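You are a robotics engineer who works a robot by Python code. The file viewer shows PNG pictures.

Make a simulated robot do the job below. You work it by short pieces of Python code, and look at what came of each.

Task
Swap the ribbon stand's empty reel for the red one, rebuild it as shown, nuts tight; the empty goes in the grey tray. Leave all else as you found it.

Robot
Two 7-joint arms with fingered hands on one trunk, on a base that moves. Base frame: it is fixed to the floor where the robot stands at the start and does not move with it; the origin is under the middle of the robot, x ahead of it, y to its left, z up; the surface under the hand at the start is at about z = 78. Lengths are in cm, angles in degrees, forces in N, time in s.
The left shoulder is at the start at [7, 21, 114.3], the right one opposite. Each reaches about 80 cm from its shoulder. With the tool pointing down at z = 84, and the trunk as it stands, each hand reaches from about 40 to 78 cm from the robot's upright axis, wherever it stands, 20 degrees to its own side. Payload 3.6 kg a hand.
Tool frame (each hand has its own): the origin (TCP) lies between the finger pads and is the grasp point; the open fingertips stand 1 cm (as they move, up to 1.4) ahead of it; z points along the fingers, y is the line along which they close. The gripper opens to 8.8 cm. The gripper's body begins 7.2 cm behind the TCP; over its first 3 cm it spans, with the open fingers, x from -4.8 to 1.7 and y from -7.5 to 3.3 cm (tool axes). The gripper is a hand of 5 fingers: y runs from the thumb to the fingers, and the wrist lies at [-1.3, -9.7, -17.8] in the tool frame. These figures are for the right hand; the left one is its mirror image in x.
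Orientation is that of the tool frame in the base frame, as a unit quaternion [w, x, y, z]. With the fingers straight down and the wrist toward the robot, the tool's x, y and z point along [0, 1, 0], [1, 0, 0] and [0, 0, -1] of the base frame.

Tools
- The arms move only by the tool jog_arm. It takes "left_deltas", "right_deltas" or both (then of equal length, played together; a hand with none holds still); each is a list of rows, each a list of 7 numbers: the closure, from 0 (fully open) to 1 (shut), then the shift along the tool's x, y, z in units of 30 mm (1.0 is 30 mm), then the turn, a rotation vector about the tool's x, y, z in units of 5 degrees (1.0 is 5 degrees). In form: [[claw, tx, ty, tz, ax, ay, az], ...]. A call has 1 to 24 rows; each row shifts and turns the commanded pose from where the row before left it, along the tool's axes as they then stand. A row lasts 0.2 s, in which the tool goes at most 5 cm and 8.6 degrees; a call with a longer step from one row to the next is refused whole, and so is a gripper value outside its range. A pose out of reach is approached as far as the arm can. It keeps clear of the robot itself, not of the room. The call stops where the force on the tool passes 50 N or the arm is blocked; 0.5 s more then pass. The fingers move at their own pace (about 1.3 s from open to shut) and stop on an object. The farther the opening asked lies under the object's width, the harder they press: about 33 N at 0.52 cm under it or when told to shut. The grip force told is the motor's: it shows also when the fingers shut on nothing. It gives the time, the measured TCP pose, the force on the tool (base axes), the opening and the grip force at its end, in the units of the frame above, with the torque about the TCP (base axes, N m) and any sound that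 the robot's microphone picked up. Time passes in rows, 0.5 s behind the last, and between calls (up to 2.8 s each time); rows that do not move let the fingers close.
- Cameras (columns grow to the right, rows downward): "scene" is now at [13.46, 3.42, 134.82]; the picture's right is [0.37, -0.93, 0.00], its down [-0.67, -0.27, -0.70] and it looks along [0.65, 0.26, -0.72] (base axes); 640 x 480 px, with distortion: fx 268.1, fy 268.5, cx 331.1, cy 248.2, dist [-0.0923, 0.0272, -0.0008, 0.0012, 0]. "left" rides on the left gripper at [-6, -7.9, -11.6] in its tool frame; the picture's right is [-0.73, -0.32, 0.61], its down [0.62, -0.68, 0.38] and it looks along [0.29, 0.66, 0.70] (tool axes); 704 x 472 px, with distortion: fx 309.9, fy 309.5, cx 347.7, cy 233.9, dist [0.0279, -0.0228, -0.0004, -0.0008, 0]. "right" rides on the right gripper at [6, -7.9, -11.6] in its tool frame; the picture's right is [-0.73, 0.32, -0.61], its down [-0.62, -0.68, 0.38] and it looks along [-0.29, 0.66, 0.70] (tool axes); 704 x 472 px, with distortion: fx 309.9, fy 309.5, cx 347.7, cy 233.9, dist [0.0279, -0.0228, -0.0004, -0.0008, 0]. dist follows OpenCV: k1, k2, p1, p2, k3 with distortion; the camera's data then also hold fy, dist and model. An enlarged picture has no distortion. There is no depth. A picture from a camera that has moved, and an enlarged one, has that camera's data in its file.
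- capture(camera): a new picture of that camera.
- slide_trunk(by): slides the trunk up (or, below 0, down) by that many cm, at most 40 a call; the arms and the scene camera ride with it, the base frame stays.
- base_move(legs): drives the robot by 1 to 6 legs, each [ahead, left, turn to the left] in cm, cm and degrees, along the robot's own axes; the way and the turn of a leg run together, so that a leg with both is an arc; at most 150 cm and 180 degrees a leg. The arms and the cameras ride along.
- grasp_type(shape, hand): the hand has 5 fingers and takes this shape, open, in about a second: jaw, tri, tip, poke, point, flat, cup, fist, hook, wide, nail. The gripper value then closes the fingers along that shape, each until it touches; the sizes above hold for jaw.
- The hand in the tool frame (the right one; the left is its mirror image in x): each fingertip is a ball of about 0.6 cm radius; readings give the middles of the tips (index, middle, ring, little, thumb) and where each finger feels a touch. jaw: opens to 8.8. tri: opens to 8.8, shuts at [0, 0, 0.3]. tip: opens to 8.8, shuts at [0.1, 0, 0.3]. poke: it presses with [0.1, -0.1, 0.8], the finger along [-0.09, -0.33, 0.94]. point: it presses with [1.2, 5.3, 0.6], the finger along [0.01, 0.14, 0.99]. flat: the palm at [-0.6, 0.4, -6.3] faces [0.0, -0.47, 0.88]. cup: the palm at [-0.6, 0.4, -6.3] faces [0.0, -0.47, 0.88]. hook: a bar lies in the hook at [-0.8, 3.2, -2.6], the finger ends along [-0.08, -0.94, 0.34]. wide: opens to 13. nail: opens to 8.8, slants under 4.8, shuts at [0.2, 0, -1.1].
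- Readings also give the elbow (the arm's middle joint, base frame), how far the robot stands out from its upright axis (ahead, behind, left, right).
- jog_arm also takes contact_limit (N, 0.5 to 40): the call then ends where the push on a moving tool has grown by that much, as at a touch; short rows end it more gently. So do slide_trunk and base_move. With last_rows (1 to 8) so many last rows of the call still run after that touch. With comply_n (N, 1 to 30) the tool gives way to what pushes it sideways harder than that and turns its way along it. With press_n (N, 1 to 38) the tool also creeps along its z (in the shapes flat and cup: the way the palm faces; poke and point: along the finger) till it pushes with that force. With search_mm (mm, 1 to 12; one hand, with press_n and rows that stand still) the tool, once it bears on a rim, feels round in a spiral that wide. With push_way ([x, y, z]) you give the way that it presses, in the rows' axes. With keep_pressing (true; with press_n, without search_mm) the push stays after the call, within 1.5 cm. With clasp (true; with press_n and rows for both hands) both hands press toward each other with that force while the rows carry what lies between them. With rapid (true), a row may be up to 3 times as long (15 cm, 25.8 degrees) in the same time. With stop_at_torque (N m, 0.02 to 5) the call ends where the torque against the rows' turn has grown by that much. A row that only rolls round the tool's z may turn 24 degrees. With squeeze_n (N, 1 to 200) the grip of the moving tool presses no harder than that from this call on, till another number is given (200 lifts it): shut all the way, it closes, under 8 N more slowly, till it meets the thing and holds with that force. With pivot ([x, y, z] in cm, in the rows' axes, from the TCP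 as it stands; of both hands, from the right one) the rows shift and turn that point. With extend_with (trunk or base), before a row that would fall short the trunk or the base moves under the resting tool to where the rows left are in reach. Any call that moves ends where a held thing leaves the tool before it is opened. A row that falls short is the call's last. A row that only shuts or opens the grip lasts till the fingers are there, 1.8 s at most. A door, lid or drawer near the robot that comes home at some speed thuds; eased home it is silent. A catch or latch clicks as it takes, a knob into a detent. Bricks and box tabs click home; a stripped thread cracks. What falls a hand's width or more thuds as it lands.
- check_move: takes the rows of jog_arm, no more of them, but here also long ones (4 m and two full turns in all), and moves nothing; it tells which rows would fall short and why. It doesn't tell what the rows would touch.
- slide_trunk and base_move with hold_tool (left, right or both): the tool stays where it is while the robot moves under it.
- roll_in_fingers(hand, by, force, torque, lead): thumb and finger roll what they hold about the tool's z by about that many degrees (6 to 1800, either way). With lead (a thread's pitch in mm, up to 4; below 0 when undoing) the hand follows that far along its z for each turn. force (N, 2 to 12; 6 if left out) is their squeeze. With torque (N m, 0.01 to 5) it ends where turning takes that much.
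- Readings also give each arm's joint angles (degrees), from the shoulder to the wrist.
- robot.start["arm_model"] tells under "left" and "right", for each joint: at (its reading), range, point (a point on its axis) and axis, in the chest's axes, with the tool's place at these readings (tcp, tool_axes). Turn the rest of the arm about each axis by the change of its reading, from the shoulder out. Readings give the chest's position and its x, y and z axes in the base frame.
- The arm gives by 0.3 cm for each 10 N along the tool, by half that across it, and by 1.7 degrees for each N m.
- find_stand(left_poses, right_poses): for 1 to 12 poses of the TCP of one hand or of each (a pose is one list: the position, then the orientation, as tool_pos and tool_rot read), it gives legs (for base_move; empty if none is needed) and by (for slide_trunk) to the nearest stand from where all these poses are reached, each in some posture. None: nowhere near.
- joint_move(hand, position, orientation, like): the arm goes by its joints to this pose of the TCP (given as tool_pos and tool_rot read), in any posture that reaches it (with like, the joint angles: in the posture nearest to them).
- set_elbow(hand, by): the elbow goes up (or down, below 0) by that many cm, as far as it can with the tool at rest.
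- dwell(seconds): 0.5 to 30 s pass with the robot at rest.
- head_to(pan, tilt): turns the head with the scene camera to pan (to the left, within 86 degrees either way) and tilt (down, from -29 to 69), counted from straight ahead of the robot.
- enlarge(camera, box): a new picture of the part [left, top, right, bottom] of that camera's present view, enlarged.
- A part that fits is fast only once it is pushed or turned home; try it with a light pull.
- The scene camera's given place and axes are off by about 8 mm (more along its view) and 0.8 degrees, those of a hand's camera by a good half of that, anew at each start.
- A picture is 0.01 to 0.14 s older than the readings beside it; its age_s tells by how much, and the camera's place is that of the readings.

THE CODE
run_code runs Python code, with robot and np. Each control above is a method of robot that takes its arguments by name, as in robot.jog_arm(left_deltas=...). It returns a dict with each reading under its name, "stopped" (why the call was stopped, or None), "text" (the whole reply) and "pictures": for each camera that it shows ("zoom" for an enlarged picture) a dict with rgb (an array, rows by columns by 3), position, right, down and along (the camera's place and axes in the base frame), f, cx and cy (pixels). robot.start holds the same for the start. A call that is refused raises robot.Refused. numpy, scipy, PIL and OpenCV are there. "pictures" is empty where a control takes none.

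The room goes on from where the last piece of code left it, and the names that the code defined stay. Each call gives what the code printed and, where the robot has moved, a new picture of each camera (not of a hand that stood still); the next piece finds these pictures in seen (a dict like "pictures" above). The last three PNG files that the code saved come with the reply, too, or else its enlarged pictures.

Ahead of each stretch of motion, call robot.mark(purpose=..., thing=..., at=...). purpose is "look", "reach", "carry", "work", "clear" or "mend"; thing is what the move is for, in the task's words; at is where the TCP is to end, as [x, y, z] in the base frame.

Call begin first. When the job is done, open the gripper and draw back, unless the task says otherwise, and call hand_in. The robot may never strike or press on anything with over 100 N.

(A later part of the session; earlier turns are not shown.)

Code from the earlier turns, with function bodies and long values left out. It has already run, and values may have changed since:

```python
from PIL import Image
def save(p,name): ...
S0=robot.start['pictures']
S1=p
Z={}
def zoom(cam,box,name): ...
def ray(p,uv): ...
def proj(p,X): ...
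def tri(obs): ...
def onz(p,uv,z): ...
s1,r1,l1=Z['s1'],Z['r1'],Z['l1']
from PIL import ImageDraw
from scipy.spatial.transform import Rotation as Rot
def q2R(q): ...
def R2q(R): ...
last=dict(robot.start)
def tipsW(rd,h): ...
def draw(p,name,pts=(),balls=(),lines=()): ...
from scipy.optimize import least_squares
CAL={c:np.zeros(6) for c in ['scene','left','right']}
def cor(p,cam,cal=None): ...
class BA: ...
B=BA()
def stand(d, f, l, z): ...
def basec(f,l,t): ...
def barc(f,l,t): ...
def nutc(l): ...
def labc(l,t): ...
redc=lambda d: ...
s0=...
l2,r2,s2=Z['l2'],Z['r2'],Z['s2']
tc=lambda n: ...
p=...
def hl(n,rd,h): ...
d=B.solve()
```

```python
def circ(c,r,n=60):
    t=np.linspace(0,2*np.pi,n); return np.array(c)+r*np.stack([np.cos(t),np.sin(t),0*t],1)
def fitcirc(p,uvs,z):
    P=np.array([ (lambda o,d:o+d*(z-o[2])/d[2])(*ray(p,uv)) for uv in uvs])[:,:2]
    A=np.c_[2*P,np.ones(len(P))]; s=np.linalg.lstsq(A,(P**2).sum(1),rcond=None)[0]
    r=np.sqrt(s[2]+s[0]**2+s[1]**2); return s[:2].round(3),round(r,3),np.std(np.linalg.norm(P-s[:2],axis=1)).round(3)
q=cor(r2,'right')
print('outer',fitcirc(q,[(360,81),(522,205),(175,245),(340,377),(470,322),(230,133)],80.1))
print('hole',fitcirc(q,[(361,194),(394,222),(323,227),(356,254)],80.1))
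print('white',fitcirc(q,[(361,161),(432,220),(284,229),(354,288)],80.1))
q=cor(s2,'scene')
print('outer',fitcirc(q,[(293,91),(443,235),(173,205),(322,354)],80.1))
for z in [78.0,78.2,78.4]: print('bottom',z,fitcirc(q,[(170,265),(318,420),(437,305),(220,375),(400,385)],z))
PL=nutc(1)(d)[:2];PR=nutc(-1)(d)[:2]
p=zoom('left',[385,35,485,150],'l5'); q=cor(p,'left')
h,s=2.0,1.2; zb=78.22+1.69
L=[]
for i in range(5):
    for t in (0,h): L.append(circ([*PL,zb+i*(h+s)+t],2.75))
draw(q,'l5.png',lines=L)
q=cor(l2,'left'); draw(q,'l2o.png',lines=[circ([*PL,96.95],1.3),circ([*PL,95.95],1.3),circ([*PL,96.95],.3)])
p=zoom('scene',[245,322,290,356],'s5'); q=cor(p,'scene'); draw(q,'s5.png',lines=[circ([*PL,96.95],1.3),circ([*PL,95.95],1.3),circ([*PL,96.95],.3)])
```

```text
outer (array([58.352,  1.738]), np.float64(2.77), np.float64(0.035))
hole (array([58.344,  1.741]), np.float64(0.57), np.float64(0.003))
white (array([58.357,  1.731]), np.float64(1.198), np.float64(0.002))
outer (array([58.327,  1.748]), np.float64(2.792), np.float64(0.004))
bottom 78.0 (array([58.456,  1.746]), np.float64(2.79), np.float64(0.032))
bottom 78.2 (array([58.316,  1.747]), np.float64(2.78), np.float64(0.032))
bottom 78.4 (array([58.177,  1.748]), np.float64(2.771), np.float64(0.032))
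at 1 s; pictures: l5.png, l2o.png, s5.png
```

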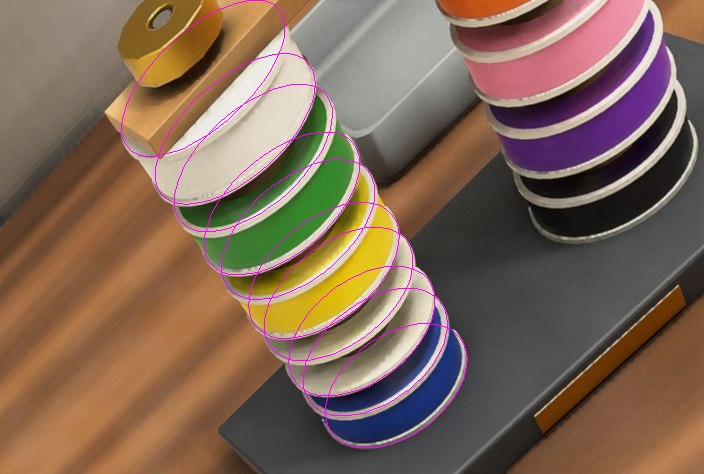

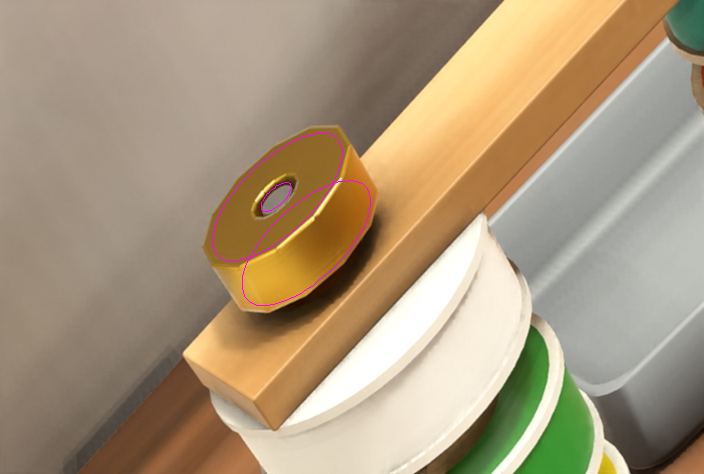

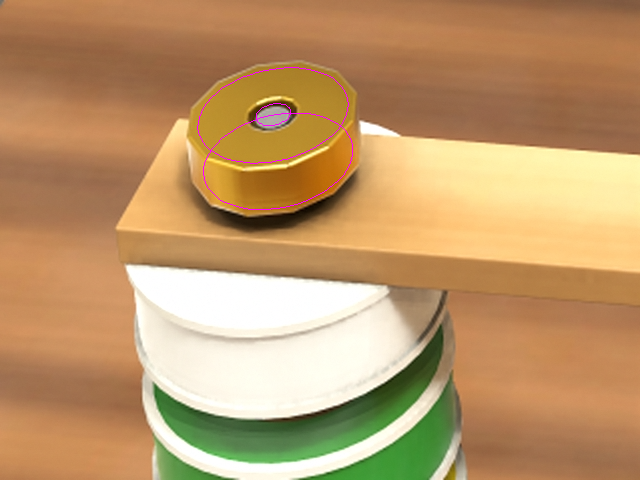

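```python
cs1,cr1,cs0=cor(s1,'scene'),cor(r1,'right'),cor(s0,'scene')
print('tray FR',tri([(cs1,(579,186)),(cr1,(483,298)),(cs0,(463,194))]))
print('tray BR',tri([(cs1,(593,77)),(cr1,(560,235)),(cs0,(481,125))]))
print('tray BL',tri([(cs1,(410,59)),(cr1,(402,95))]))
for uv in [(483,298),(560,235),(402,95),(293,142)]: print(onz(cr1,uv,80.7))
print('bottom FR',onz(cr1,(474,323),78.2), 'front edge',onz(cor(S0['scene'],'scene'),(466,408),78.2))
AM=robot.start['arm_model']
def fk(h,q,chest=np.array([0.25,0.29,114.37]),CR=np.array([[1.0,0.0,-0.002],[0.0,1.0,-0.0011],[0.002,0.0011,1.0]]).T):
    m=AM[h]; R=np.eye(3); t=np.zeros(3); pts=[]; axs=[]
    for i in range(7):
        a=np.array(m['axis'][i]); a=a/np.linalg.norm(a); p=np.array(m['point'][i])
        pts.append(chest+CR@(R@p+t)); axs.append(CR@R@a)
        Ri=Rot.from_rotvec(a*np.radians(q[i]-m['at'][i])).as_matrix()
        t=R@(p-Ri@p)+t; R=R@Ri
    return chest+CR@(R@np.array(m['tcp'])+t), CR@R@np.array(m['tool_axes']).T, np.array(pts), np.array(axs)
for h in ['left','right']:
    X,R,pts,_=fk(h,last[h+'_joint angles']); print(X,pts.round(1),np.linalg.norm(pts[3]-pts[1]),np.linalg.norm(pts[5]-pts[3]))
R0=np.array([[0,1,0],[1,0,0],[0,0,-1.]]).T
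def ori(yaw,tilt=0,pitch=0):
    # tilt>0: about the tool's y so that the wrist leans to the left (tool +x side); pitch>0: fingers point ahead
    return Rot.from_euler('z',yaw,degrees=True).as_matrix()@R0@Rot.from_euler('y',-tilt,degrees=True).as_matrix()@Rot.from_euler('x',-pitch,degrees=True).as_matrix()
print(ori(0,30).round(2)); print(ori(0,0,20).round(2))
def ik(h,X,R,q0,chest=np.array([0.25,0.29,114.37]),w=0.002):
    lo,hi=np.array(AM[h]['range']).T
    def f(q):
        x,r,_,_=fk(h,q,chest); return np.r_[x-X,20*Rot.from_matrix(r@R.T).as_rotvec(),w*(q-q0)]
    o=least_squares(f,np.clip(q0,lo+.01,hi-.01),bounds=(lo,hi)); return o.x,np.linalg.norm(o.fun[:6])
qL=np.array(last['left_joint angles']);qR=np.array(last['right_joint angles'])
for n,X,R in [('nutL',[*PL,96.3],ori(0)),('nutL-20',[*PL,96.3],ori(-20)),('nutR',[*PR,96.3],ori(0)),('nutR-20',[*PR,96.3],ori(-20)),('empty',[*PL,84.1],ori(0,28)),('above',[*PL,99],ori(0,28)),('red',[58.3,1.7,79.4],ori(-15,28)),('park',[48,25,79.4],ori(0,28))]:
    q,e=ik('left',np.array(X),R,qL); print(n,q.round(0),round(e,2),fk('left',q)[2][3].round(0))
for n,X,R in [('nutR',[*PR,96.3],ori(30)),('nutR',[*PR,96.3],ori(45)),('red',[58.3,1.7,79.4],ori(20,-28))]:
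    q,e=ik('right',np.array(X),R,qR); print(n,q.round(0),round(e,2),fk('right',q)[2][3].round(0))
```

```text
tray FR (array([75.57,  8.37, 81.87]), [0.07, 0.13, 0.14])
tray BR (array([84.72,  8.65, 81.96]), [0.05, 0.17, 0.12])
tray BL (array([83.61, 20.32, 82.55]), [0.07, 0.07])
[76.69  8.76 80.7 ]
[85.95  8.82 80.7 ]
[85.58 21.44 80.7 ]
[76.45 21.23 80.7 ]
bottom FR [76.68  8.52 78.2 ] front edge [ 35.53 -15.35  78.2 ]
[ 33.69405883  39.17225781 105.73689008] [[  7.   14.4 114.4]
 [  7.   21.2 114.4]
 [  4.1  29.8 113. ]
 [ -0.4  50.9 111.1]
 [  8.2  49.3 115.5]
 [ 24.   40.4 123.5]
 [ 27.3  40.4 119.1]] 30.814931107174147 29.261708458019015
[ 56.42594139  -5.11784842 102.06426352] [[  7.  -14.1 114.4]
 [  7.  -20.9 114.4]
 [ 15.  -25.3 115.5]
 [ 35.  -33.1 118.4]
 [ 40.6 -25.2 119.2]
 [ 46.7  -6.4 119.8]
 [ 50.   -6.4 115.4]] 30.814322802396394 29.264275469349695
[[ 0.    1.    0.  ]
 [ 0.87  0.   -0.5 ]
 [-0.5   0.   -0.87]]
[[ 0.    0.94  0.34]
 [ 1.    0.    0.  ]
 [ 0.    0.34 -0.94]]
nutL [-66. 137.  51.  83.  83. -42.  47.] 0.0 [ 30.  40. 122.]
nutL-20 [-66. 136.  49.  78. 108. -35.   8.] 0.0 [ 29.  41. 122.]
nutR [-66. 147.  52.  86.  77. -43.  63.] 1.17 [ 32.  36. 124.]
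nutR-20 [-66. 147.  50.  81.  98. -33.  28.] 0.45 [ 32.  36. 124.]
empty [-66. 147.  14.  81.  66.  13.  96.] 3.14 [ 32.  37. 122.]
above [-66. 130.  50.  77. 129. -30.  16.] 0.0 [ 27.  43. 121.]
red [-66. 147.  33. 108.   4. -11. 148.] 12.08 [ 32.  37. 123.]
park [-66. 127.  16. 111. -31. -16. 172.] 0.97 [ 26.  45. 120.]
nutR [ 88. -22. -83.  21.  73. -55.  16.] 0.02 [ 34.  -6. 114.]
nutR [ 89. -23. -84.  15.  89. -53.  -9.] 0.34 [ 34.  -6. 114.]
red [ 67.  25. -91.  76.  69. -30.  45.] 0.0 [ 34. -31. 103.]
at 1 s; pictures: none, as the robot has not moved
```

```python
c0=cor(S0['scene'],'scene')
for n,uv,z in [('left leg foot',(267,401),0),('right leg foot',(394,448),0),('right leg foot2',(404,452),0),('white table foot',(252,392),0),('base front',(305,457),25),('base front',(305,457),35),('base c',(277,478),25),('base c',(345,470),25),('base c',(358,479),25)]:
    print(n,onz(c0,uv,z))
Image.fromarray(S0['scene']['rgb'][300:480,150:500]).resize((1050,540),Image.LANCZOS).save('a.png')
def qq(R): return [round(float(v),5) for v in R2q(R)]
for yaw in [30,45,60]:
    print(yaw,robot.find_stand(right_poses=[[80.5,14.8,80.5]+qq(ori(yaw))])['text'])
for yaw in [0,-45]:
    print('L',yaw,robot.find_stand(left_poses=[[80.5,14.8,80.5]+qq(ori(yaw))])['text'])
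```

```text
left leg foot [35.14 44.    0.  ]
right leg foot [ 38.83 -14.59   0.  ]
right leg foot2 [ 38.91 -18.81   0.  ]
white table foot [35.8  52.57  0.  ]
base front [20.77 15.81 25.  ]
base front [20.15 14.7  35.  ]
base c [12.17 21.7  25.  ]
base c [22.42  2.25 25.  ]
base c [21.72 -2.42 25.  ]
30 legs: [[22.5, 15.0, 0.0]]
by: 0.0
45 legs: [[22.5, 15.0, 0.0]]
by: -10.0
60 legs: [[22.5, 15.0, 0.0], [0.0, 0.0, 15.0]]
by: 0.0
L 0 legs: [[15.0, 7.5, 0.0], [0.0, 0.0, -15.0]]
by: 0.0
L -45 legs: [[22.5, 15.0, 0.0]]
by: -10.0
at 1 s; pictures: scene, a.png
```

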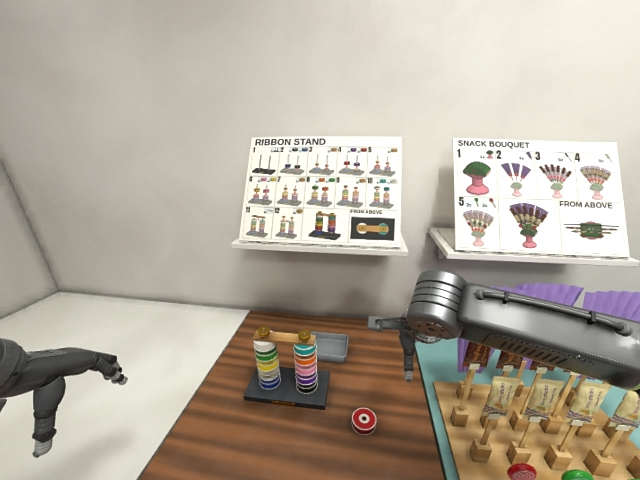

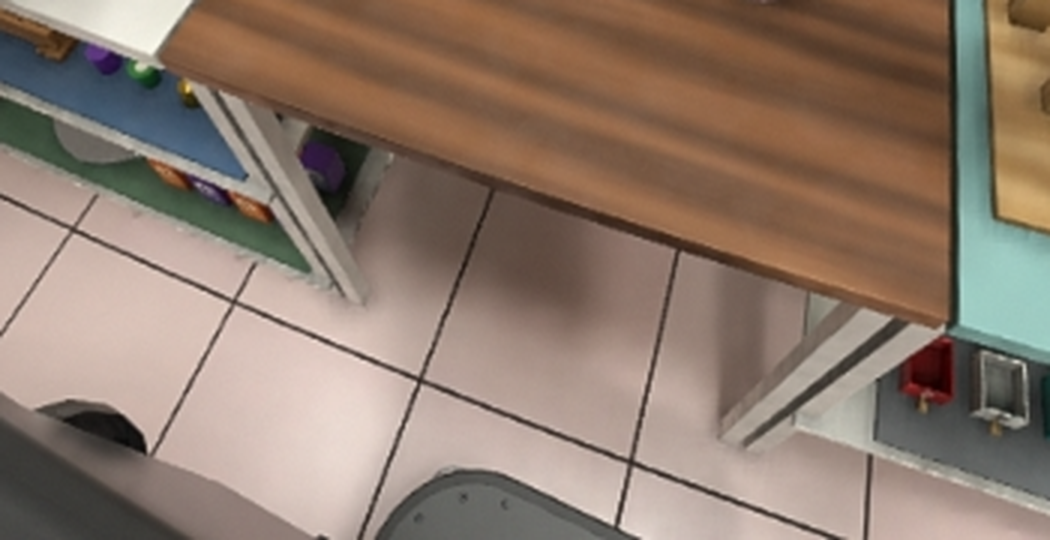

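```python
def rodr(a,t):
    K=np.array([[0,-a[2],a[1]],[a[2],0,-a[0]],[-a[1],a[0],0]]); return np.eye(3)+np.sin(t)*K+(1-np.cos(t))*K@K
AMn={h:(np.array([np.array(a)/np.linalg.norm(a) for a in AM[h]['axis']]),np.array(AM[h]['point']),np.array(AM[h]['at']),np.array(AM[h]['tcp']),np.array(AM[h]['tool_axes']).T) for h in AM}
def fk(h,q,chest):
    A,P,at,tcp,TA=AMn[h]; R=np.eye(3); t=np.zeros(3); pts=[]; axs=[]
    for i in range(7):
        pts.append(chest+R@P[i]+t); axs.append(R@A[i]); Ri=rodr(A[i],np.radians(q[i]-at[i])); t=R@(P[i]-Ri@P[i])+t; R=R@Ri
    return chest+R@tcp+t,R@TA,np.array(pts),np.array(axs)
def ik(h,X,R,chest,q0=None):
    lo,hi=np.array(AM[h]['range']).T; mid=np.array([50,35,-60,80,50,-30,30.]); 
    q=np.array([60,35,-70,80,60,-50,50.]) if q0 is None else np.array(q0,float)
    for it in range(80):
        x,r,pts,ax=fk(h,q,chest)
        e=np.r_[X-x,20*Rot.from_matrix(R@r.T).as_rotvec()]
        J=np.vstack([np.cross(ax,x-pts).T,20*ax.T])
        Ji=J.T@np.linalg.inv(J@J.T+1.0*np.eye(6))
        u=(2*q-lo-hi)/(hi-lo); g=-u**7*0.6-0.05*np.radians(q-mid)
        dq=Ji@e+(np.eye(7)-np.linalg.pinv(J)@J)@g*(it<65)
        dq*=min(1,0.3/np.abs(dq).max()); q=np.clip(q+np.degrees(dq),lo,hi)
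    x,r,pts,ax=fk(h,q,chest)
    return q,np.linalg.norm(np.r_[X-x,20*Rot.from_matrix(R@r.T).as_rotvec()]),np.minimum(q-lo,hi-q).min(),pts
poses=[('left','nutL',[*PL,97.5],ori(-15)),('left','nutL-30',[*PL,97.5],ori(-30)),('left','nutR',[*PR,97.5],ori(-30)),('left','bar0',[65,22,99],ori(3.7)),('left','empty',[*PL,84.1],ori(-10,26)),('left','above',[*PL,100],ori(-10,26)),('left','red',[58.3,1.7,79.4],ori(-30,26)),
('left','park',[52,22,79.4],ori(-10,26)),('left','park2',[50,32,79.4],ori(-10,26)),('left','park3',[62,41,79.4],ori(-10,26)),('left','park4',[52,12,79.4],ori(-20,0)),('left','tray',[80.5,17,80],ori(-20,26)),
('right','nutR',[*PR,97.5],ori(35)),('right','bar0',[65,22,99],ori(3.7)),('right','park',[52,10,79.4],ori(35)),('right','tray',[80,13,80],ori(45)),('right','tray',[80,13,80],ori(45,0,15))]
for st in [(8,15,0),(14,15,0),(14,15,6)]:
    print(st); ch=np.array([0.25+st[0],0.29+st[1],114.37+st[2]])
    for h,n,X,R in poses:
        q,e,m,pts=ik(h,np.array(X),R,ch); print('  ',h,n,q.round(0),'err %.1f margin %.0f'%(e,m),'elb',pts[3].round(0),'wr',pts[5].round(0))
```

```text
(8, 15, 0)
   left nutL [ 92.  43. -91. 105.  63. -65.  53.] err 0.0 margin 16 elb [ 39.  55. 115.] wr [ 56.  31. 115.]
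   left nutL-30 [ 86.  45. -83. 102.  70. -62.  31.] err 0.0 margin 19 elb [ 39.  56. 113.] wr [ 57.  33. 115.]
   left nutR [ 90.  29. -88.  95.  66. -62.  42.] err 0.0 margin 19 elb [ 43.  49. 115.] wr [ 58.  23. 115.]
   left bar0 [ 107.   28. -108.  101.   66.  -70.   83.] err 0.0 margin 11 elb [ 42.  48. 122.] wr [ 55.  23. 117.]
   left empty [ 51.  45. -63.  96.  59. -46.  45.] err 0.0 margin 35 elb [ 34.  56. 101.] wr [ 57.  38. 100.]
   left above [ 76.  50. -70. 103.  75. -58.  51.] err 0.0 margin 23 elb [ 36.  58. 110.] wr [ 57.  38. 115.]
   left red [ 51.  11. -73.  81.  48. -47.  44.] err 0.0 margin 34 elb [39. 39. 96.] wr [54. 14. 95.]
   left park [ 31.  47. -60. 119.  31. -51.  66.] err 0.0 margin 25 elb [28. 57. 96.] wr [44. 32. 95.]
   left park2 [ 26.  67. -58. 122.  42. -36.  60.] err 0.0 margin 22 elb [ 23.  63. 102.] wr [42. 42. 95.]
   left park3 [ 38.  59. -55.  91.  83. -37.  15.] err 0.0 margin 44 elb [ 27.  61. 102.] wr [54. 51. 95.]
   left park4 [  69.   22. -101.  111.   27.  -72.   82.] err 0.0 margin 9 elb [ 42.  45. 103.] wr [43. 17. 97.]
   left tray [ 65.  -1. -54.  19.  82. -44. -13.] err 3.7 margin 17 elb [ 44.  34. 103.] wr [71. 28. 95.]
   right nutR [ 89.  23. -88.  91.  68. -62.  38.] err 0.0 margin 19 elb [ 44. -15. 114.] wr [ 58.  11. 115.]
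   right bar0 [ 105.    7. -106.   85.   69.  -69.   81.] err 0.0 margin 12 elb [ 45.  -7. 122.] wr [ 55.  20. 117.]
   right park [ 52.  42. -81. 118.  31. -61.  47.] err 0.0 margin 20 elb [ 35. -24. 100.] wr [45.  3. 97.]
   right tray [ 72. -10. -58.   2.  81. -45. -47.] err 2.9 margin 0 elb [ 44.   2. 107.] wr [71.  6. 97.]
   right tray [ 64.  -1. -45.  19.  80. -38. -53.] err 0.0 margin 17 elb [ 43.  -3. 103.] wr [71.  2. 95.]
(14, 15, 0)
   left nutL [ 96.  49. -96. 120.  61. -68.  63.] err 0.0 margin 13 elb [ 43.  57. 117.] wr [ 56.  31. 115.]
   left nutL-30 [ 88.  51. -86. 117.  67. -63.  41.] err 0.0 margin 18 elb [ 42.  58. 114.] wr [ 57.  33. 115.]
   left nutR [ 94.  34. -93. 111.  63. -64.  54.] err 0.0 margin 17 elb [ 48.  51. 116.] wr [ 58.  23. 115.]
   left bar0 [ 114.   31. -113.  115.   66.  -72.   94.] err 0.0 margin 9 elb [ 47.  50. 125.] wr [ 55.  23. 117.]
   left empty [ 45.  52. -61. 111.  52. -47.  55.] err 0.0 margin 33 elb [ 37.  59. 101.] wr [ 57.  38. 100.]
   left above [ 74.  57. -69. 118.  71. -59.  61.] err 0.0 margin 22 elb [ 39.  61. 110.] wr [ 57.  38. 115.]
   left red [ 46.  15. -74.  96.  38. -52.  55.] err 0.0 margin 29 elb [44. 41. 94.] wr [54. 14. 95.]
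   left park [ 22.  51. -58. 130.  22. -54.  71.] err 0.0 margin 14 elb [30. 58. 95.] wr [44. 32. 95.]
   left park2 [ 17.  73. -57. 133.  27. -34.  72.] err 0.0 margin 11 elb [ 26.  65. 104.] wr [42. 42. 95.]
   left park3 [ 36.  70. -62. 104.  78. -28.  25.] err 0.0 margin 40 elb [ 30.  64. 105.] wr [54. 51. 95.]
   left park4 [  75.   19. -112.  121.   25.  -77.   97.] err 0.0 margin 4 elb [ 50.  44. 106.] wr [43. 17. 97.]
   left tray [ 58.  12. -58.  47.  74. -45.   7.] err 0.0 margin 35 elb [ 48.  40. 100.] wr [74. 29. 95.]
   right nutR [ 93.  27. -92. 106.  65. -63.  51.] err 0.0 margin 18 elb [ 50. -17. 116.] wr [ 58.  11. 115.]
   right bar0 [ 112.    8. -110.   99.   71.  -69.   94.] err 0.0 margin 12 elb [ 50.  -7. 125.] wr [ 55.  20. 117.]
   right park [ 49.  45. -85. 130.  23. -67.  55.] err 0.0 margin 14 elb [ 39. -25.  99.] wr [45.  3. 97.]
   right tray [ 64.  11. -68.  50.  68. -49. -13.] err 0.0 margin 32 elb [ 49.  -9. 102.] wr [74.  5. 98.]
   right tray [ 57.  19. -66.  62.  68. -33. -14.] err 0.0 margin 42 elb [ 47. -13.  99.] wr [71.  2. 95.]
(14, 15, 6)
   left nutL [ 83.  49. -92. 119.  50. -67.  64.] err 0.0 margin 14 elb [ 43.  57. 118.] wr [ 56.  31. 115.]
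   left nutL-30 [ 75.  51. -82. 116.  57. -61.  41.] err 0.0 margin 20 elb [ 42.  58. 115.] wr [ 57.  33. 115.]
   left nutR [ 82.  33. -90. 110.  53. -63.  54.] err 0.0 margin 18 elb [ 48.  51. 117.] wr [ 58.  23. 115.]
   left bar0 [ 103.   31. -112.  115.   55.  -72.   98.] err 0.0 margin 9 elb [ 48.  50. 126.] wr [ 55.  23. 117.]
   left empty [ 37.  48. -60. 104.  47. -42.  51.] err 0.0 margin 39 elb [ 36.  57. 104.] wr [ 57.  38. 100.]
   left above [ 62.  56. -66. 117.  63. -55.  59.] err 0.0 margin 26 elb [ 39.  60. 112.] wr [ 57.  38. 115.]
   left red [ 39.  13. -72.  87.  35. -46.  48.] err 0.0 margin 35 elb [41. 40. 97.] wr [54. 14. 95.]
   left park [ 12.  45. -54. 121.  18. -47.  64.] err 0.0 margin 23 elb [27. 56. 98.] wr [44. 32. 95.]
   left park2 [  5.  65. -50. 123.  25. -30.  64.] err 0.0 margin 21 elb [ 24.  63. 106.] wr [42. 42. 95.]
   left park3 [ 31.  64. -62.  96.  79. -23.  17.] err 0.0 margin 48 elb [ 30.  63. 108.] wr [54. 51. 95.]
   left park4 [ 46.  23. -92. 113.   9. -78.  76.] err 0.0 margin 3 elb [ 42.  46. 100.] wr [43. 17. 97.]
   left tray [ 56.   3. -51.  28.  77. -41. -12.] err 0.0 margin 26 elb [ 48.  36. 105.] wr [74. 29. 95.]
   right nutR [ 82.  27. -90. 105.  55. -62.  50.] err 0.0 margin 19 elb [ 49. -17. 117.] wr [ 58.  11. 115.]
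   right bar0 [ 103.    8. -110.   99.   61.  -70.   97.] err 0.0 margin 11 elb [ 51.  -7. 126.] wr [ 55.  20. 117.]
   right park [ 34.  42. -77. 121.  16. -61.  47.] err 0.0 margin 20 elb [ 35. -24. 100.] wr [45.  3. 97.]
   right tray [ 59.   5. -64.  36.  69. -43. -25.] err 0.0 margin 28 elb [ 48.  -6. 106.] wr [74.  5. 98.]
   right tray [ 51.  13. -61.  49.  74. -29. -30.] err 0.0 margin 36 elb [ 46. -10. 102.] wr [71.  2. 95.]
at 1 s; pictures: none, as the robot has not moved
```

```python
LOG=[]
def upd(r):
    global last
    for k,v in r.items():
        if k not in('pictures',): last[k]=v
    LOG.append(dict(last)); return r
def brief(r,h=None):
    upd(r)
    for line in r['text'].split('\n'):
        if h and line.startswith('left' if h=='right' else 'right'): continue
        if any(line.startswith(k) for k in ['trunk travel','stands out','chest axes','head pan']): continue
        print(line)
    if r.get('stopped'): print('STOPPED',r['stopped'])
robot.mark(purpose='reach',thing='ribbon stand',at=[68.6,10,101.9])
brief(robot.base_move(legs=[[12,15,0]]))
r=upd(robot.head_to(pan=6,tilt=46))
```

```text
t: 3.5
left_tool_pos: [45.75, 54.18, 105.52]
left_tool_rot: [0.0, 0.707, 0.707, 0.0]
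left_wrist_force: [0.5, 0.5, -0.4]
left_ft_torque: [-0.01, 0.01, -0.04]
left_grip_width: 8.78
left_finger_force: 0.0
left_shape: jaw
left_fingertips: [[-0.49, 4.87, 0.23], [0.88, 4.98, 0.29], [2.37, 4.99, -0.01], [3.65, 4.71, -1.59], [-0.01, -5.02, 0.1]]
left_joint angles: [-65.1, 69.4, 92.6, 137.3, 86.5, -81.0, 27.0]
left_elbow: [11.48, 65.75, 110.96]
right_tool_pos: [68.58, 9.78, 101.86]
right_tool_rot: [0.0, 0.707, 0.708, -0.001]
right_wrist_force: [0.2, 0.1, -0.5]
right_ft_torque: [0.02, 0.04, 0.03]
right_grip_width: 8.75
right_finger_force: 0.0
right_shape: jaw
right_fingertips: [[0.48, 4.87, 0.2], [-1.0, 4.97, 0.34], [-2.36, 5.06, -0.07], [-3.62, 4.82, -1.57], [-0.03, -4.98, 0.12]]
right_joint angles: [98.3, 28.9, -90.6, 100.8, 62.4, -81.0, 74.3]
right_elbow: [46.77, -18.06, 118.32]
robot x, y, heading: [12.02, 15.34, -0.2]
chest position: [12.09, 15.14, 114.34]
at 5 s; pictures: scene, right, left
```

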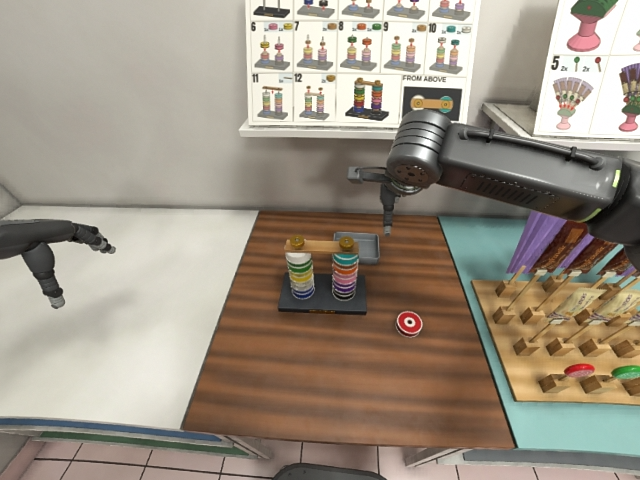

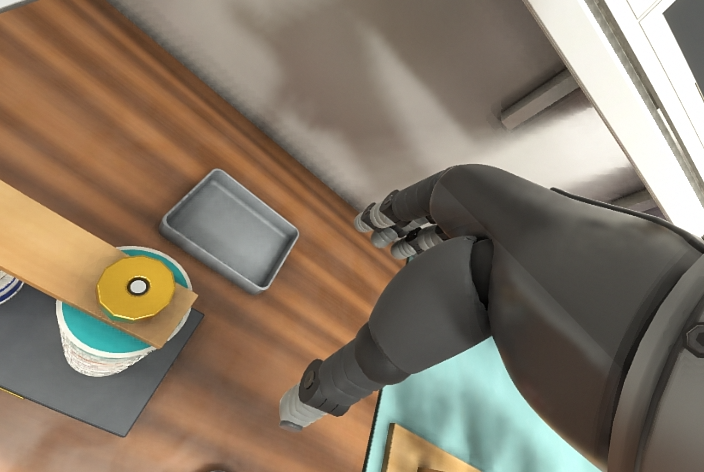

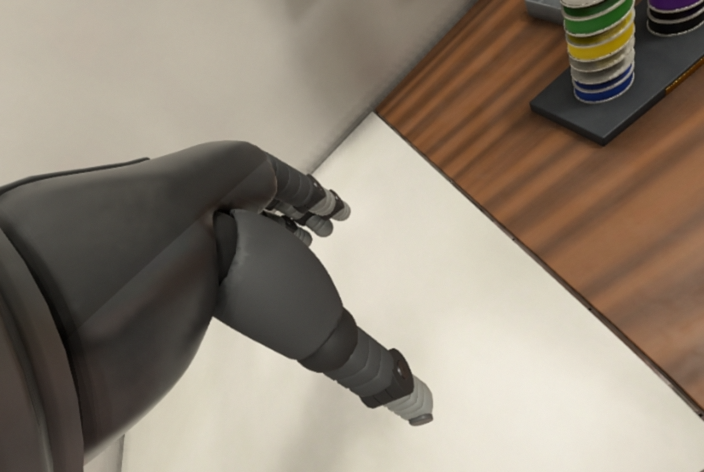

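```python
zoom('right',[70,225,230,365],'r5')
zoom('scene',[270,228,385,320],'s6')
zoom('left',[510,0,704,150],'l6')
S2=dict(seen)
```

```text
at 5 s; pictures: r5.png, s6.png, l6.png
```

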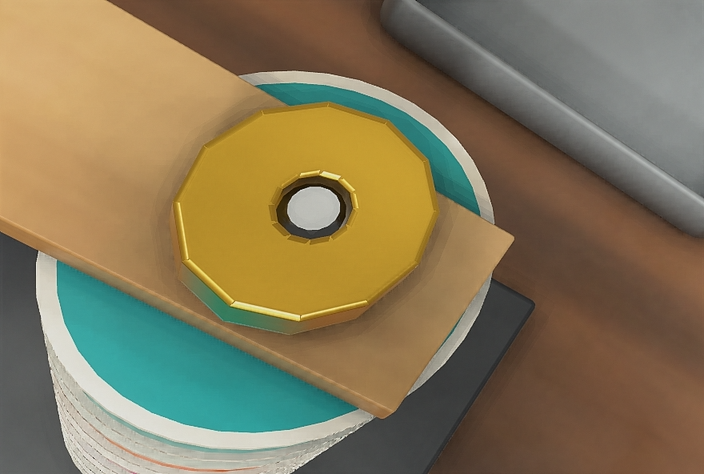

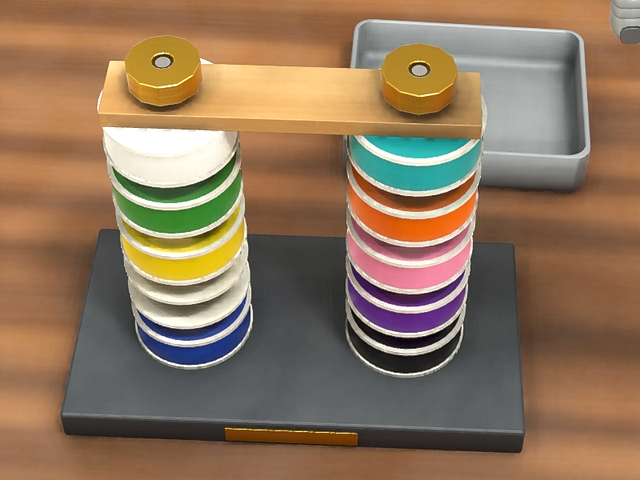

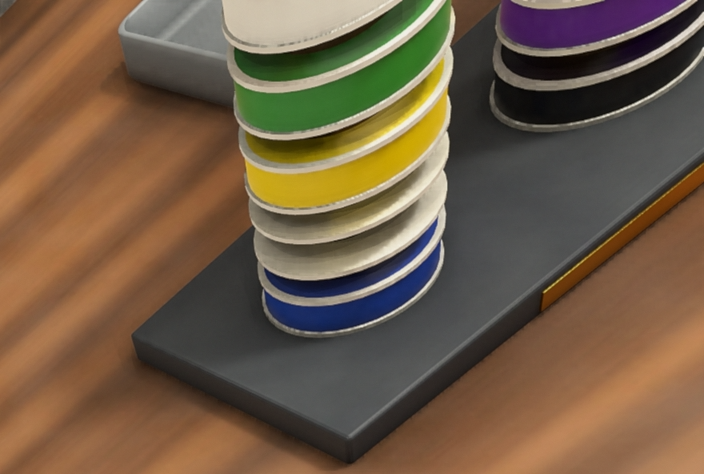

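```python
r5,s6,l6=Z['r5'],Z['s6'],Z['l6']
B.O=[o for o in B.O if not(o[5]=='bFRt' and o[0] is s0)]
for p,c,uv,fn,n,sg in [
 (s6,'scene',(524,432),basec(-1,-1,1),'bFRt',.12),(s6,'scene',(522,453),basec(-1,-1,0),'bFRb',.12),(s6,'scene',(61,415),basec(-1,1,1),'bFLt',.12),(s6,'scene',(64,435),basec(-1,1,0),'bFLb',.12),
 (s6,'scene',(515,243),basec(1,-1,1),'bBRt',.12),(s6,'scene',(100,229),basec(1,1,1),'bBLt',.12),
 (l6,'left',(349,436),basec(-1,1,1),'bFLt',.12),(l6,'left',(350,464),basec(-1,1,0),'bFLb',.12),(l6,'left',(131,334),basec(1,1,1),'bBLt',.12),(l6,'left',(137,359),basec(1,1,0),'bBLb',.12),
 (r5,'right',(536,303),basec(1,-1,1),'bBRt',.12),(S2['right'],'right',(125,437),basec(-1,-1,1),'bFRt',.15),
 (r5,'right',(516,238),barc(1,-1,1),'barBRt',.06),(r5,'right',(388,415),barc(-1,-1,1),'barFRt',.06),(r5,'right',(314,207),nutc(-1),'nutR',.05),
 (s6,'scene',(481,125),barc(-1,-1,1),'barFRt',.06),(s6,'scene',(481,72),barc(1,-1,1),'barBRt',.06),(s6,'scene',(99,113),barc(-1,1,1),'barFLt',.06),(s6,'scene',(108,61),barc(1,1,1),'barBLt',.06),(s6,'scene',(481,138),barc(-1,-1,0),'barFRb',.06),(s6,'scene',(100,126),barc(-1,1,0),'barFLb',.06),
 (s6,'scene',(163,61),nutc(1),'nutL',.06),(s6,'scene',(420,69),nutc(-1),'nutR',.06),(S2['scene'],'scene',(409.5,321.5),redc,'red',.15),
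 (S2['scene'],'scene',(259.5,210.5),tc('tBL'),'tBL',.35),(S2['left'],'left',(373,111),tc('tBL'),'tBL',.35),(S2['scene'],'scene',(181,427),tc('tFL'),'tFL',.35),(S2['scene'],'scene',(438,216),tc('tBR'),'tBR',.35)]:
    B.ob(p,c,uv,fn,sg,n)
d=B.solve(); print(nutc(1)(d),nutc(-1)(d))
q=cor(r5,'right'); zt=nutc(-1)(d)[2]
print('nut outer',fitcirc(q,[(329,102),(391,122),(431,162),(439,212),(419,268),(368,304),(300,317),(231,305),(183,261),(174,205),(203,147),(262,111)],zt))
print('stud',fitcirc(q,[(287,209),(340,208),(315,186),(312,231)],zt-.1)); print('hole',fitcirc(q,[(276,208),(351,208),(316,177),(311,239)],zt))
```

```text
scene [ 0.67 -0.06 -0.09 -0.03 -0.12  1.04] +- [0.12 0.1  0.04 0.1  0.12 0.07]
left [-0.22 -0.34 -0.34 -0.42  0.63  0.73] +- [0.14 0.11 0.1  0.06 0.07 0.11]
right [-0.17  0.21 -0.13 -0.13 -0.11  0.18] +- [0.15 0.14 0.12 0.07 0.07 0.11]
st [65.16 22.12  3.66] +- [0.08 0.05 0.11]
zt [78.09] +- [0.15]
base [20.91 10.85  1.65] +- [0.06 0.06 0.08]
posts [9.99] +- [0.05]
bar [14.96  2.97  0.73 17.29] +- [0.04 0.04 0.04 0.08]
nutz [18.79] +- [0.08]
red [58.36  1.7   1.96] +- [0.1  0.07 0.11]
tBL [96.99 48.44] +- [0.31 0.2 ]
tFL [32.46 44.34] +- [0.21 0.25]
tBR [100.46 -12.33] +- [0.46 0.29]
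nail [-0.11 -5.67  0.15] +- [0.08 0.08 0.13]
tpin [ 0.76 -4.51 -1.47] +- [0.2  0.13 0.37]
ipin1 [ 1.04  4.67 -0.81] +- [0.23 0.62 0.54]
ipin2 [ 1.18  4.04 -2.79] +- [0.25 0.64 0.47]
bi [0.48 4.88 0.2 ] +- [0.06 0.08 0.08]
bm [-0.98  4.96  0.31] +- [0.06 0.08 0.08]
br [-2.38  5.   -0.02] +- [0.06 0.08 0.08]
bt [ 0.04 -5.03  0.15] +- [0.08 0.08 0.12]
  res bFLt scene [106. 266.] [-0.11  0.25]
  res barFRt scene [363. 120.] [-0.01  0.15]
cost 25.29132650898781 239
[64.84155758 27.1044142  96.88152945] [65.48001801 17.13175321 96.88152945]
nut outer (array([65.556, 17.107]), np.float64(1.497), np.float64(0.017))
stud (array([65.55 , 17.118]), np.float64(0.305), np.float64(0.005))
hole (array([65.532, 17.114]), np.float64(0.424), np.float64(0.001))
at 5 s; pictures: none, as the robot has not moved
```

```python
from scipy.spatial.transform import Slerp
from scipy.interpolate import PchipInterpolator
def pose(h): return np.array(last[h+'_tool_pos'],float),q2R(last[h+'_tool_rot'])
CL={'left':0.0,'right':0.0}
def cl(w): return float(np.clip(1-w/8.8,0,1))
def plan(h,wps,v=2.5,w=6.0,start=None,blend=0.0,ease=True,n=None,c0=None):
    """wps: list of (pos,R or None,closure or None); v cm a row, w degrees a row"""
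    p0,Rs=pose(h) if start is None else start
    P=[p0];Rr=[Rs];C=[CL[h] if c0 is None else c0]
    for p,R,c in wps:
        P.append(P[-1] if p is None else np.array(p,float));Rr.append(Rr[-1] if R is None else R);C.append(C[-1] if c is None else c)
    P=np.array(P); rot=Rot.from_matrix(np.array(Rr))
    vs=np.broadcast_to(np.array(v,float),(len(P)-1,))
    seg=[max(np.linalg.norm(P[i+1]-P[i])/vs[i],np.degrees((rot[i+1]*rot[i].inv()).magnitude())/w,1e-3) for i in range(len(P)-1)]
    T=np.r_[0,np.cumsum(seg)]; tot=T[-1]
    if n is None: n=max(1,int(np.ceil(tot+(1.5 if ease and tot>2 else 0)-1e-6)))
    if ease and n>=4:
        sp=np.ones(n); sp[0]=0.5; sp[-1]=0.35; sp[-2]=0.75; ts=np.r_[0,np.cumsum(sp)]/sp.sum()*tot
    else: ts=np.linspace(0,tot,n+1)
    ts=np.clip(ts,0,tot)
    def lin(t): return np.array([np.interp(t,T,P[:,k]) for k in range(3)])
    X=[]
    for t in ts:
        b=min(blend,t,tot-t)
        X.append(np.mean([lin(t+u) for u in np.linspace(-b,b,9)],0) if b>0 else lin(t))
    RR=Slerp(T,rot)(ts).as_matrix(); CC=np.interp(ts,T,C)
    rows=[]
    for i in range(n):
        dt=RR[i].T@(X[i+1]-X[i])/3; dr=np.degrees(Rot.from_matrix(RR[i].T@RR[i+1]).as_rotvec())/5
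        rows.append([float(CC[i+1]),*map(float,dt),*map(float,dr)])
    return rows,np.array(X)
def show(h,r):
    upd(r); p,R=pose(h); e=Rot.from_matrix(R@R0.T).as_euler('ZXY',degrees=True)
    print('t',last['t'],h,'pos',p,'yaw/x/y',e.round(1),'F',last[h+'_wrist_force'],'T',last[h+'_ft_torque'],'w',last[h+'_grip_width'],'gf',last[h+'_finger_force'],'q',last[h+'_joint angles'])
    known=('t:','left_tool','right_tool','left_wrist_force:','right_wrist_force:','left_ft_torque:','right_ft_torque:','left_grip_width','right_grip_width','left_finger_force','right_finger_force','left_shape','right_shape','left_joint','right_joint','left_elbow','right_elbow','trunk travel','robot x','stands out','chest axes','head pan',('left' if h=='right' else 'right')+'_fingertips')
    for line in r['text'].split('\n'):
        if line and not line.startswith(known): print('   ',line)
    if r.get('stopped'): print('   STOPPED:',r['stopped'])
    return r
def jog(h,rows,**kw):
    r=robot.jog_arm(**{h+'_deltas':rows},**kw); CL[h]=rows[-1][0]; return show(h,r)
def go(h,wps,v=2.5,w=6.0,blend=0.0,ease=True,start=None,n=None,hold=0,c0=None,**kw):
    rows,X=plan(h,wps,v,w,start,blend,ease,n,c0)
    rows+= [[rows[-1][0],0,0,0,0,0,0]]*hold
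    assert len(rows)<=24,len(rows)
    return jog(h,rows,**kw)
NR=np.array([65.53,17.12]); NL=np.array([64.87,27.10])
robot.mark(purpose='reach',thing='right nut',at=[*NR,96.7])
show('right',robot.grasp_type(shape='tip',hand='right'))
rows,X=plan('right',[([*NR,100.0],ori(35),cl(5.0))],v=2)
print(robot.check_move(right_deltas=rows)['text'])
```

```text
t 5.7 right pos [ 68.41   9.93 101.95] yaw/x/y [ 0.1 -0.1  0.1] F [0.4, 0.0, 0.5] T [0.03, -0.01, 0.01] w 8.31 gf 0.1 q [98.3, 28.8, -90.6, 100.7, 62.4, -81.0, 74.3]
    right_fingertips: [[0.06, 4.89, 0.18], [-0.79, -0.32, -3.64], [-2.11, -0.61, -4.28], [-3.17, -0.67, -4.62], [-0.03, -4.98, 0.12]]
    chest position: [12.13, 15.23, 114.34]
every row is in reach
right fingertips at the last pose, as now bent (base frame): [[69.6, 19.8, 99.8], [65.8, 16.1, 103.6], [66.3, 14.9, 104.3], [66.8, 14.0, 104.6], [61.5, 14.1, 99.9]]
at 6 s; pictures: scene, right
```

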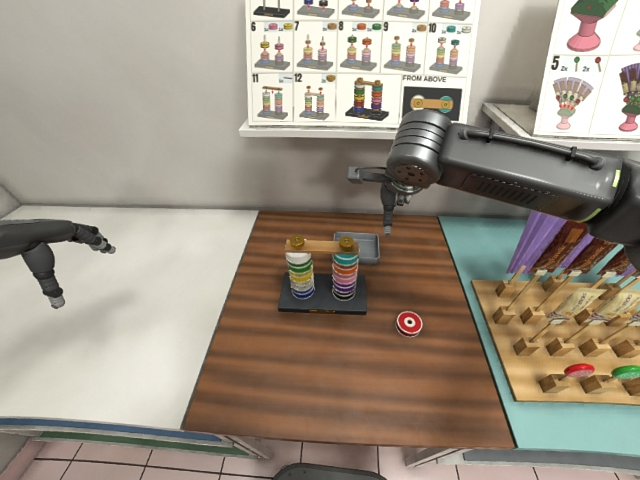

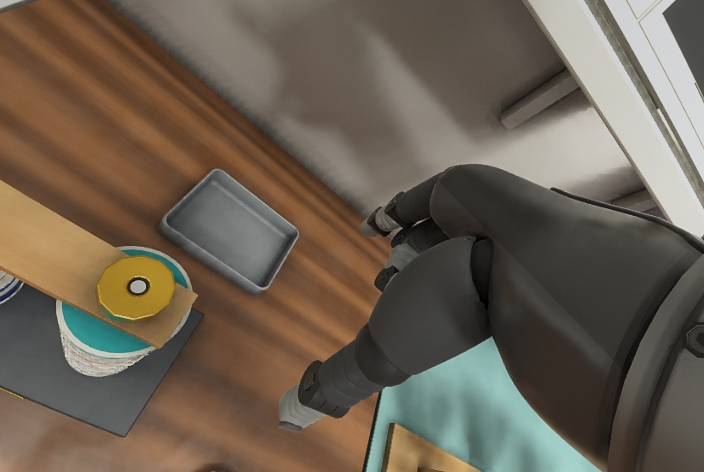

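```python
print([l['right_tool_pos'] for l in LOG],[l['left_tool_pos'] for l in LOG])
CMD={'right':(np.mean([l['right_tool_pos'] for l in LOG],0),R0.copy()),'left':(np.mean([l['left_tool_pos'] for l in LOG],0),R0.copy())}
ERR={'left':[],'right':[]}
def integ(st,rows):
    p,R=st[0].copy(),st[1].copy()
    for r in rows:
        p=p+R@np.array(r[1:4])*3; R=R@Rot.from_rotvec(np.radians(np.array(r[4:7])*5)).as_matrix()
    return p,R
def sync(h): CMD[h]=pose(h); ERR[h]=[]
def jog(h,rows,**kw):
    r=robot.jog_arm(**{h+'_deltas':rows},**kw); CL[h]=rows[-1][0]; show(h,r)
    CMD[h]=integ(CMD[h],rows); p,R=pose(h); e=p-CMD[h][0]; er=np.degrees(Rot.from_matrix(R@CMD[h][1].T).as_rotvec())
    print('    meas-cmd',e.round(2),er.round(1)); ERR[h].append(np.r_[e,er])
    if r.get('stopped') or np.linalg.norm(e)>0.6: print('    (resynced)'); sync(h)
    return r
def go(h,wps,v=2.5,w=6.0,blend=0.0,ease=True,n=None,hold=0,c0=None,check=True,**kw):
    rows,X=plan(h,wps,v,w,CMD[h],blend,ease,n,c0)
    rows+= [[rows[-1][0],0,0,0,0,0,0]]*hold
    assert len(rows)<=24,len(rows)
    if check:
        t=robot.check_move(**{h+'_deltas':rows})['text']
        if not t.startswith('every row is in reach'): raise Exception(t)
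    return jog(h,rows,**kw)
r=go('right',[([*NR,99.3],ori(35),cl(5.0))],v=2)
p=zoom('right',[230,190,470,370],'r6'); q=cor(p,'right')
draw(q,'r6o.png',balls=[(X,0.6) for X in tipsW(last,'right')[[0,4]]],lines=[circ([*NR,96.88],1.5)],pts=[[*NR,96.88]])
```

```text
[[68.58, 9.78, 101.86], [68.41, 9.93, 101.94], [68.41, 9.93, 101.95]] [[45.75, 54.18, 105.52], [45.86, 54.27, 105.58], [45.86, 54.27, 105.58]]
t 8.7 right pos [65.56 16.92 99.16] yaw/x/y [34.8 -0.1  0.4] F [0.2, -0.5, -0.1] T [0.0, 0.01, 0.01] w 4.96 gf 0.0 q [99.8, 25.9, -97.1, 100.9, 71.7, -58.6, 47.9]
    right_fingertips: [[-0.01, 3.13, 0.37], [-0.69, -0.31, -3.96], [-2.05, -0.48, -4.6], [-3.11, -0.67, -5.17], [0.03, -3.25, 0.16]]
    right joints allow a turn about the tool's z of: [100.0, -90.0]
    chest position: [12.15, 15.14, 114.39]
    meas-cmd [ 0.03 -0.2  -0.14] [-0.3  0.3 -0.2]
at 9 s; pictures: scene, right, r6.png, r6o.png
```

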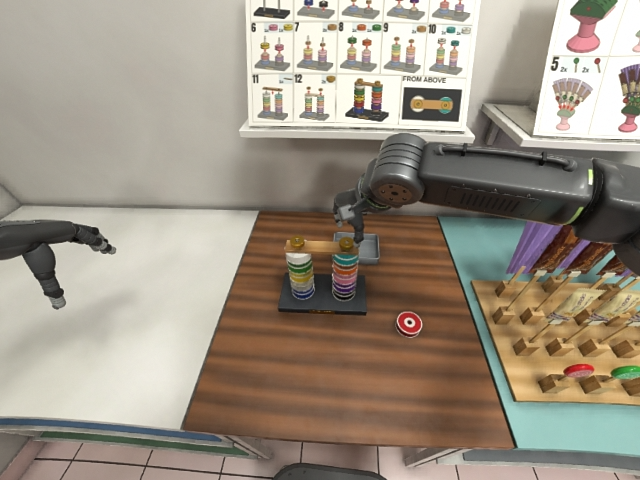

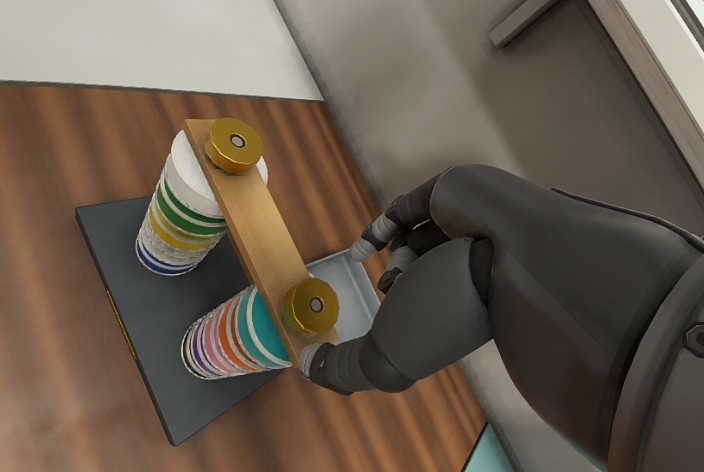

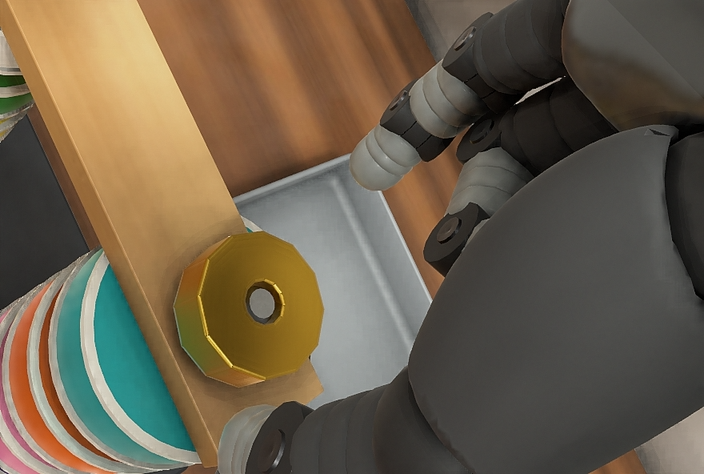

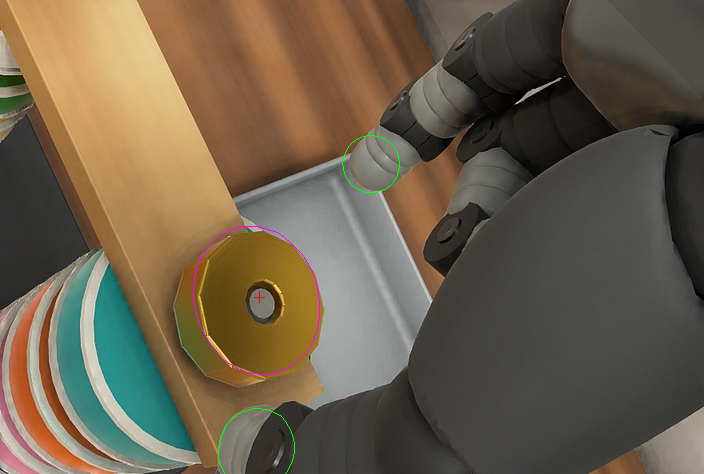

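```python
tg=np.r_[NR+0.08*ori(35)[:2,0],96.75]
r=go('right',[(tg,None,cl(3.9))],v=0.9)
A0=zoom('right',[270,200,410,310],'r7')
robot.mark(purpose='work',thing='right nut',at=list(tg+[0,0,0.1]))
r=show('right',robot.roll_in_fingers(hand='right',by=-360,force=9,lead=-1.0))
A1=zoom('right',[270,200,410,310],'r8')
```

```text
t 10.1 right pos [65.35 17.15 96.79] yaw/x/y [34.8 -0.1  0.4] F [-0.1, 0.0, 0.6] T [0.02, 0.0, 0.02] w 3.86 gf 0.0 q [97.9, 25.7, -99.2, 101.4, 68.4, -56.5, 49.8]
    right_fingertips: [[0.06, 2.5, 0.24], [-0.66, -0.32, -3.9], [-2.17, -0.56, -4.63], [-2.99, -0.61, -5.16], [0.05, -2.59, 0.25]]
    right joints allow a turn about the tool's z of: [100.0, -90.0]
    chest position: [12.15, 15.14, 114.42]
    meas-cmd [-0.13 -0.04  0.04] [-0.3  0.3 -0.2]
t 50.7 right pos [65.55 17.2  97.01] yaw/x/y [94.4  0.4  0.2] F [0.7, -0.6, -0.2] T [0.0, -0.02, 0.02] w 3.33 gf 0.1 q [89.0, 22.1, -87.5, 77.7, 113.5, -64.0, -44.1]
    left_mean force: [-0.21, 0.11, -0.07]
    right_mean force: [0.09, 0.09, -0.24]
    right_fingertips: [[0.08, 2.24, 0.22], [-0.67, -0.35, -4.02], [-2.11, -0.6, -4.73], [-2.99, -0.61, -5.16], [0.0, -2.39, 0.31]]
    chest position: [12.17, 15.14, 114.42]
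    fingers rolled: -360.0
    strokes: 4
at 51 s; pictures: scene, right, r7.png, r8.png
```

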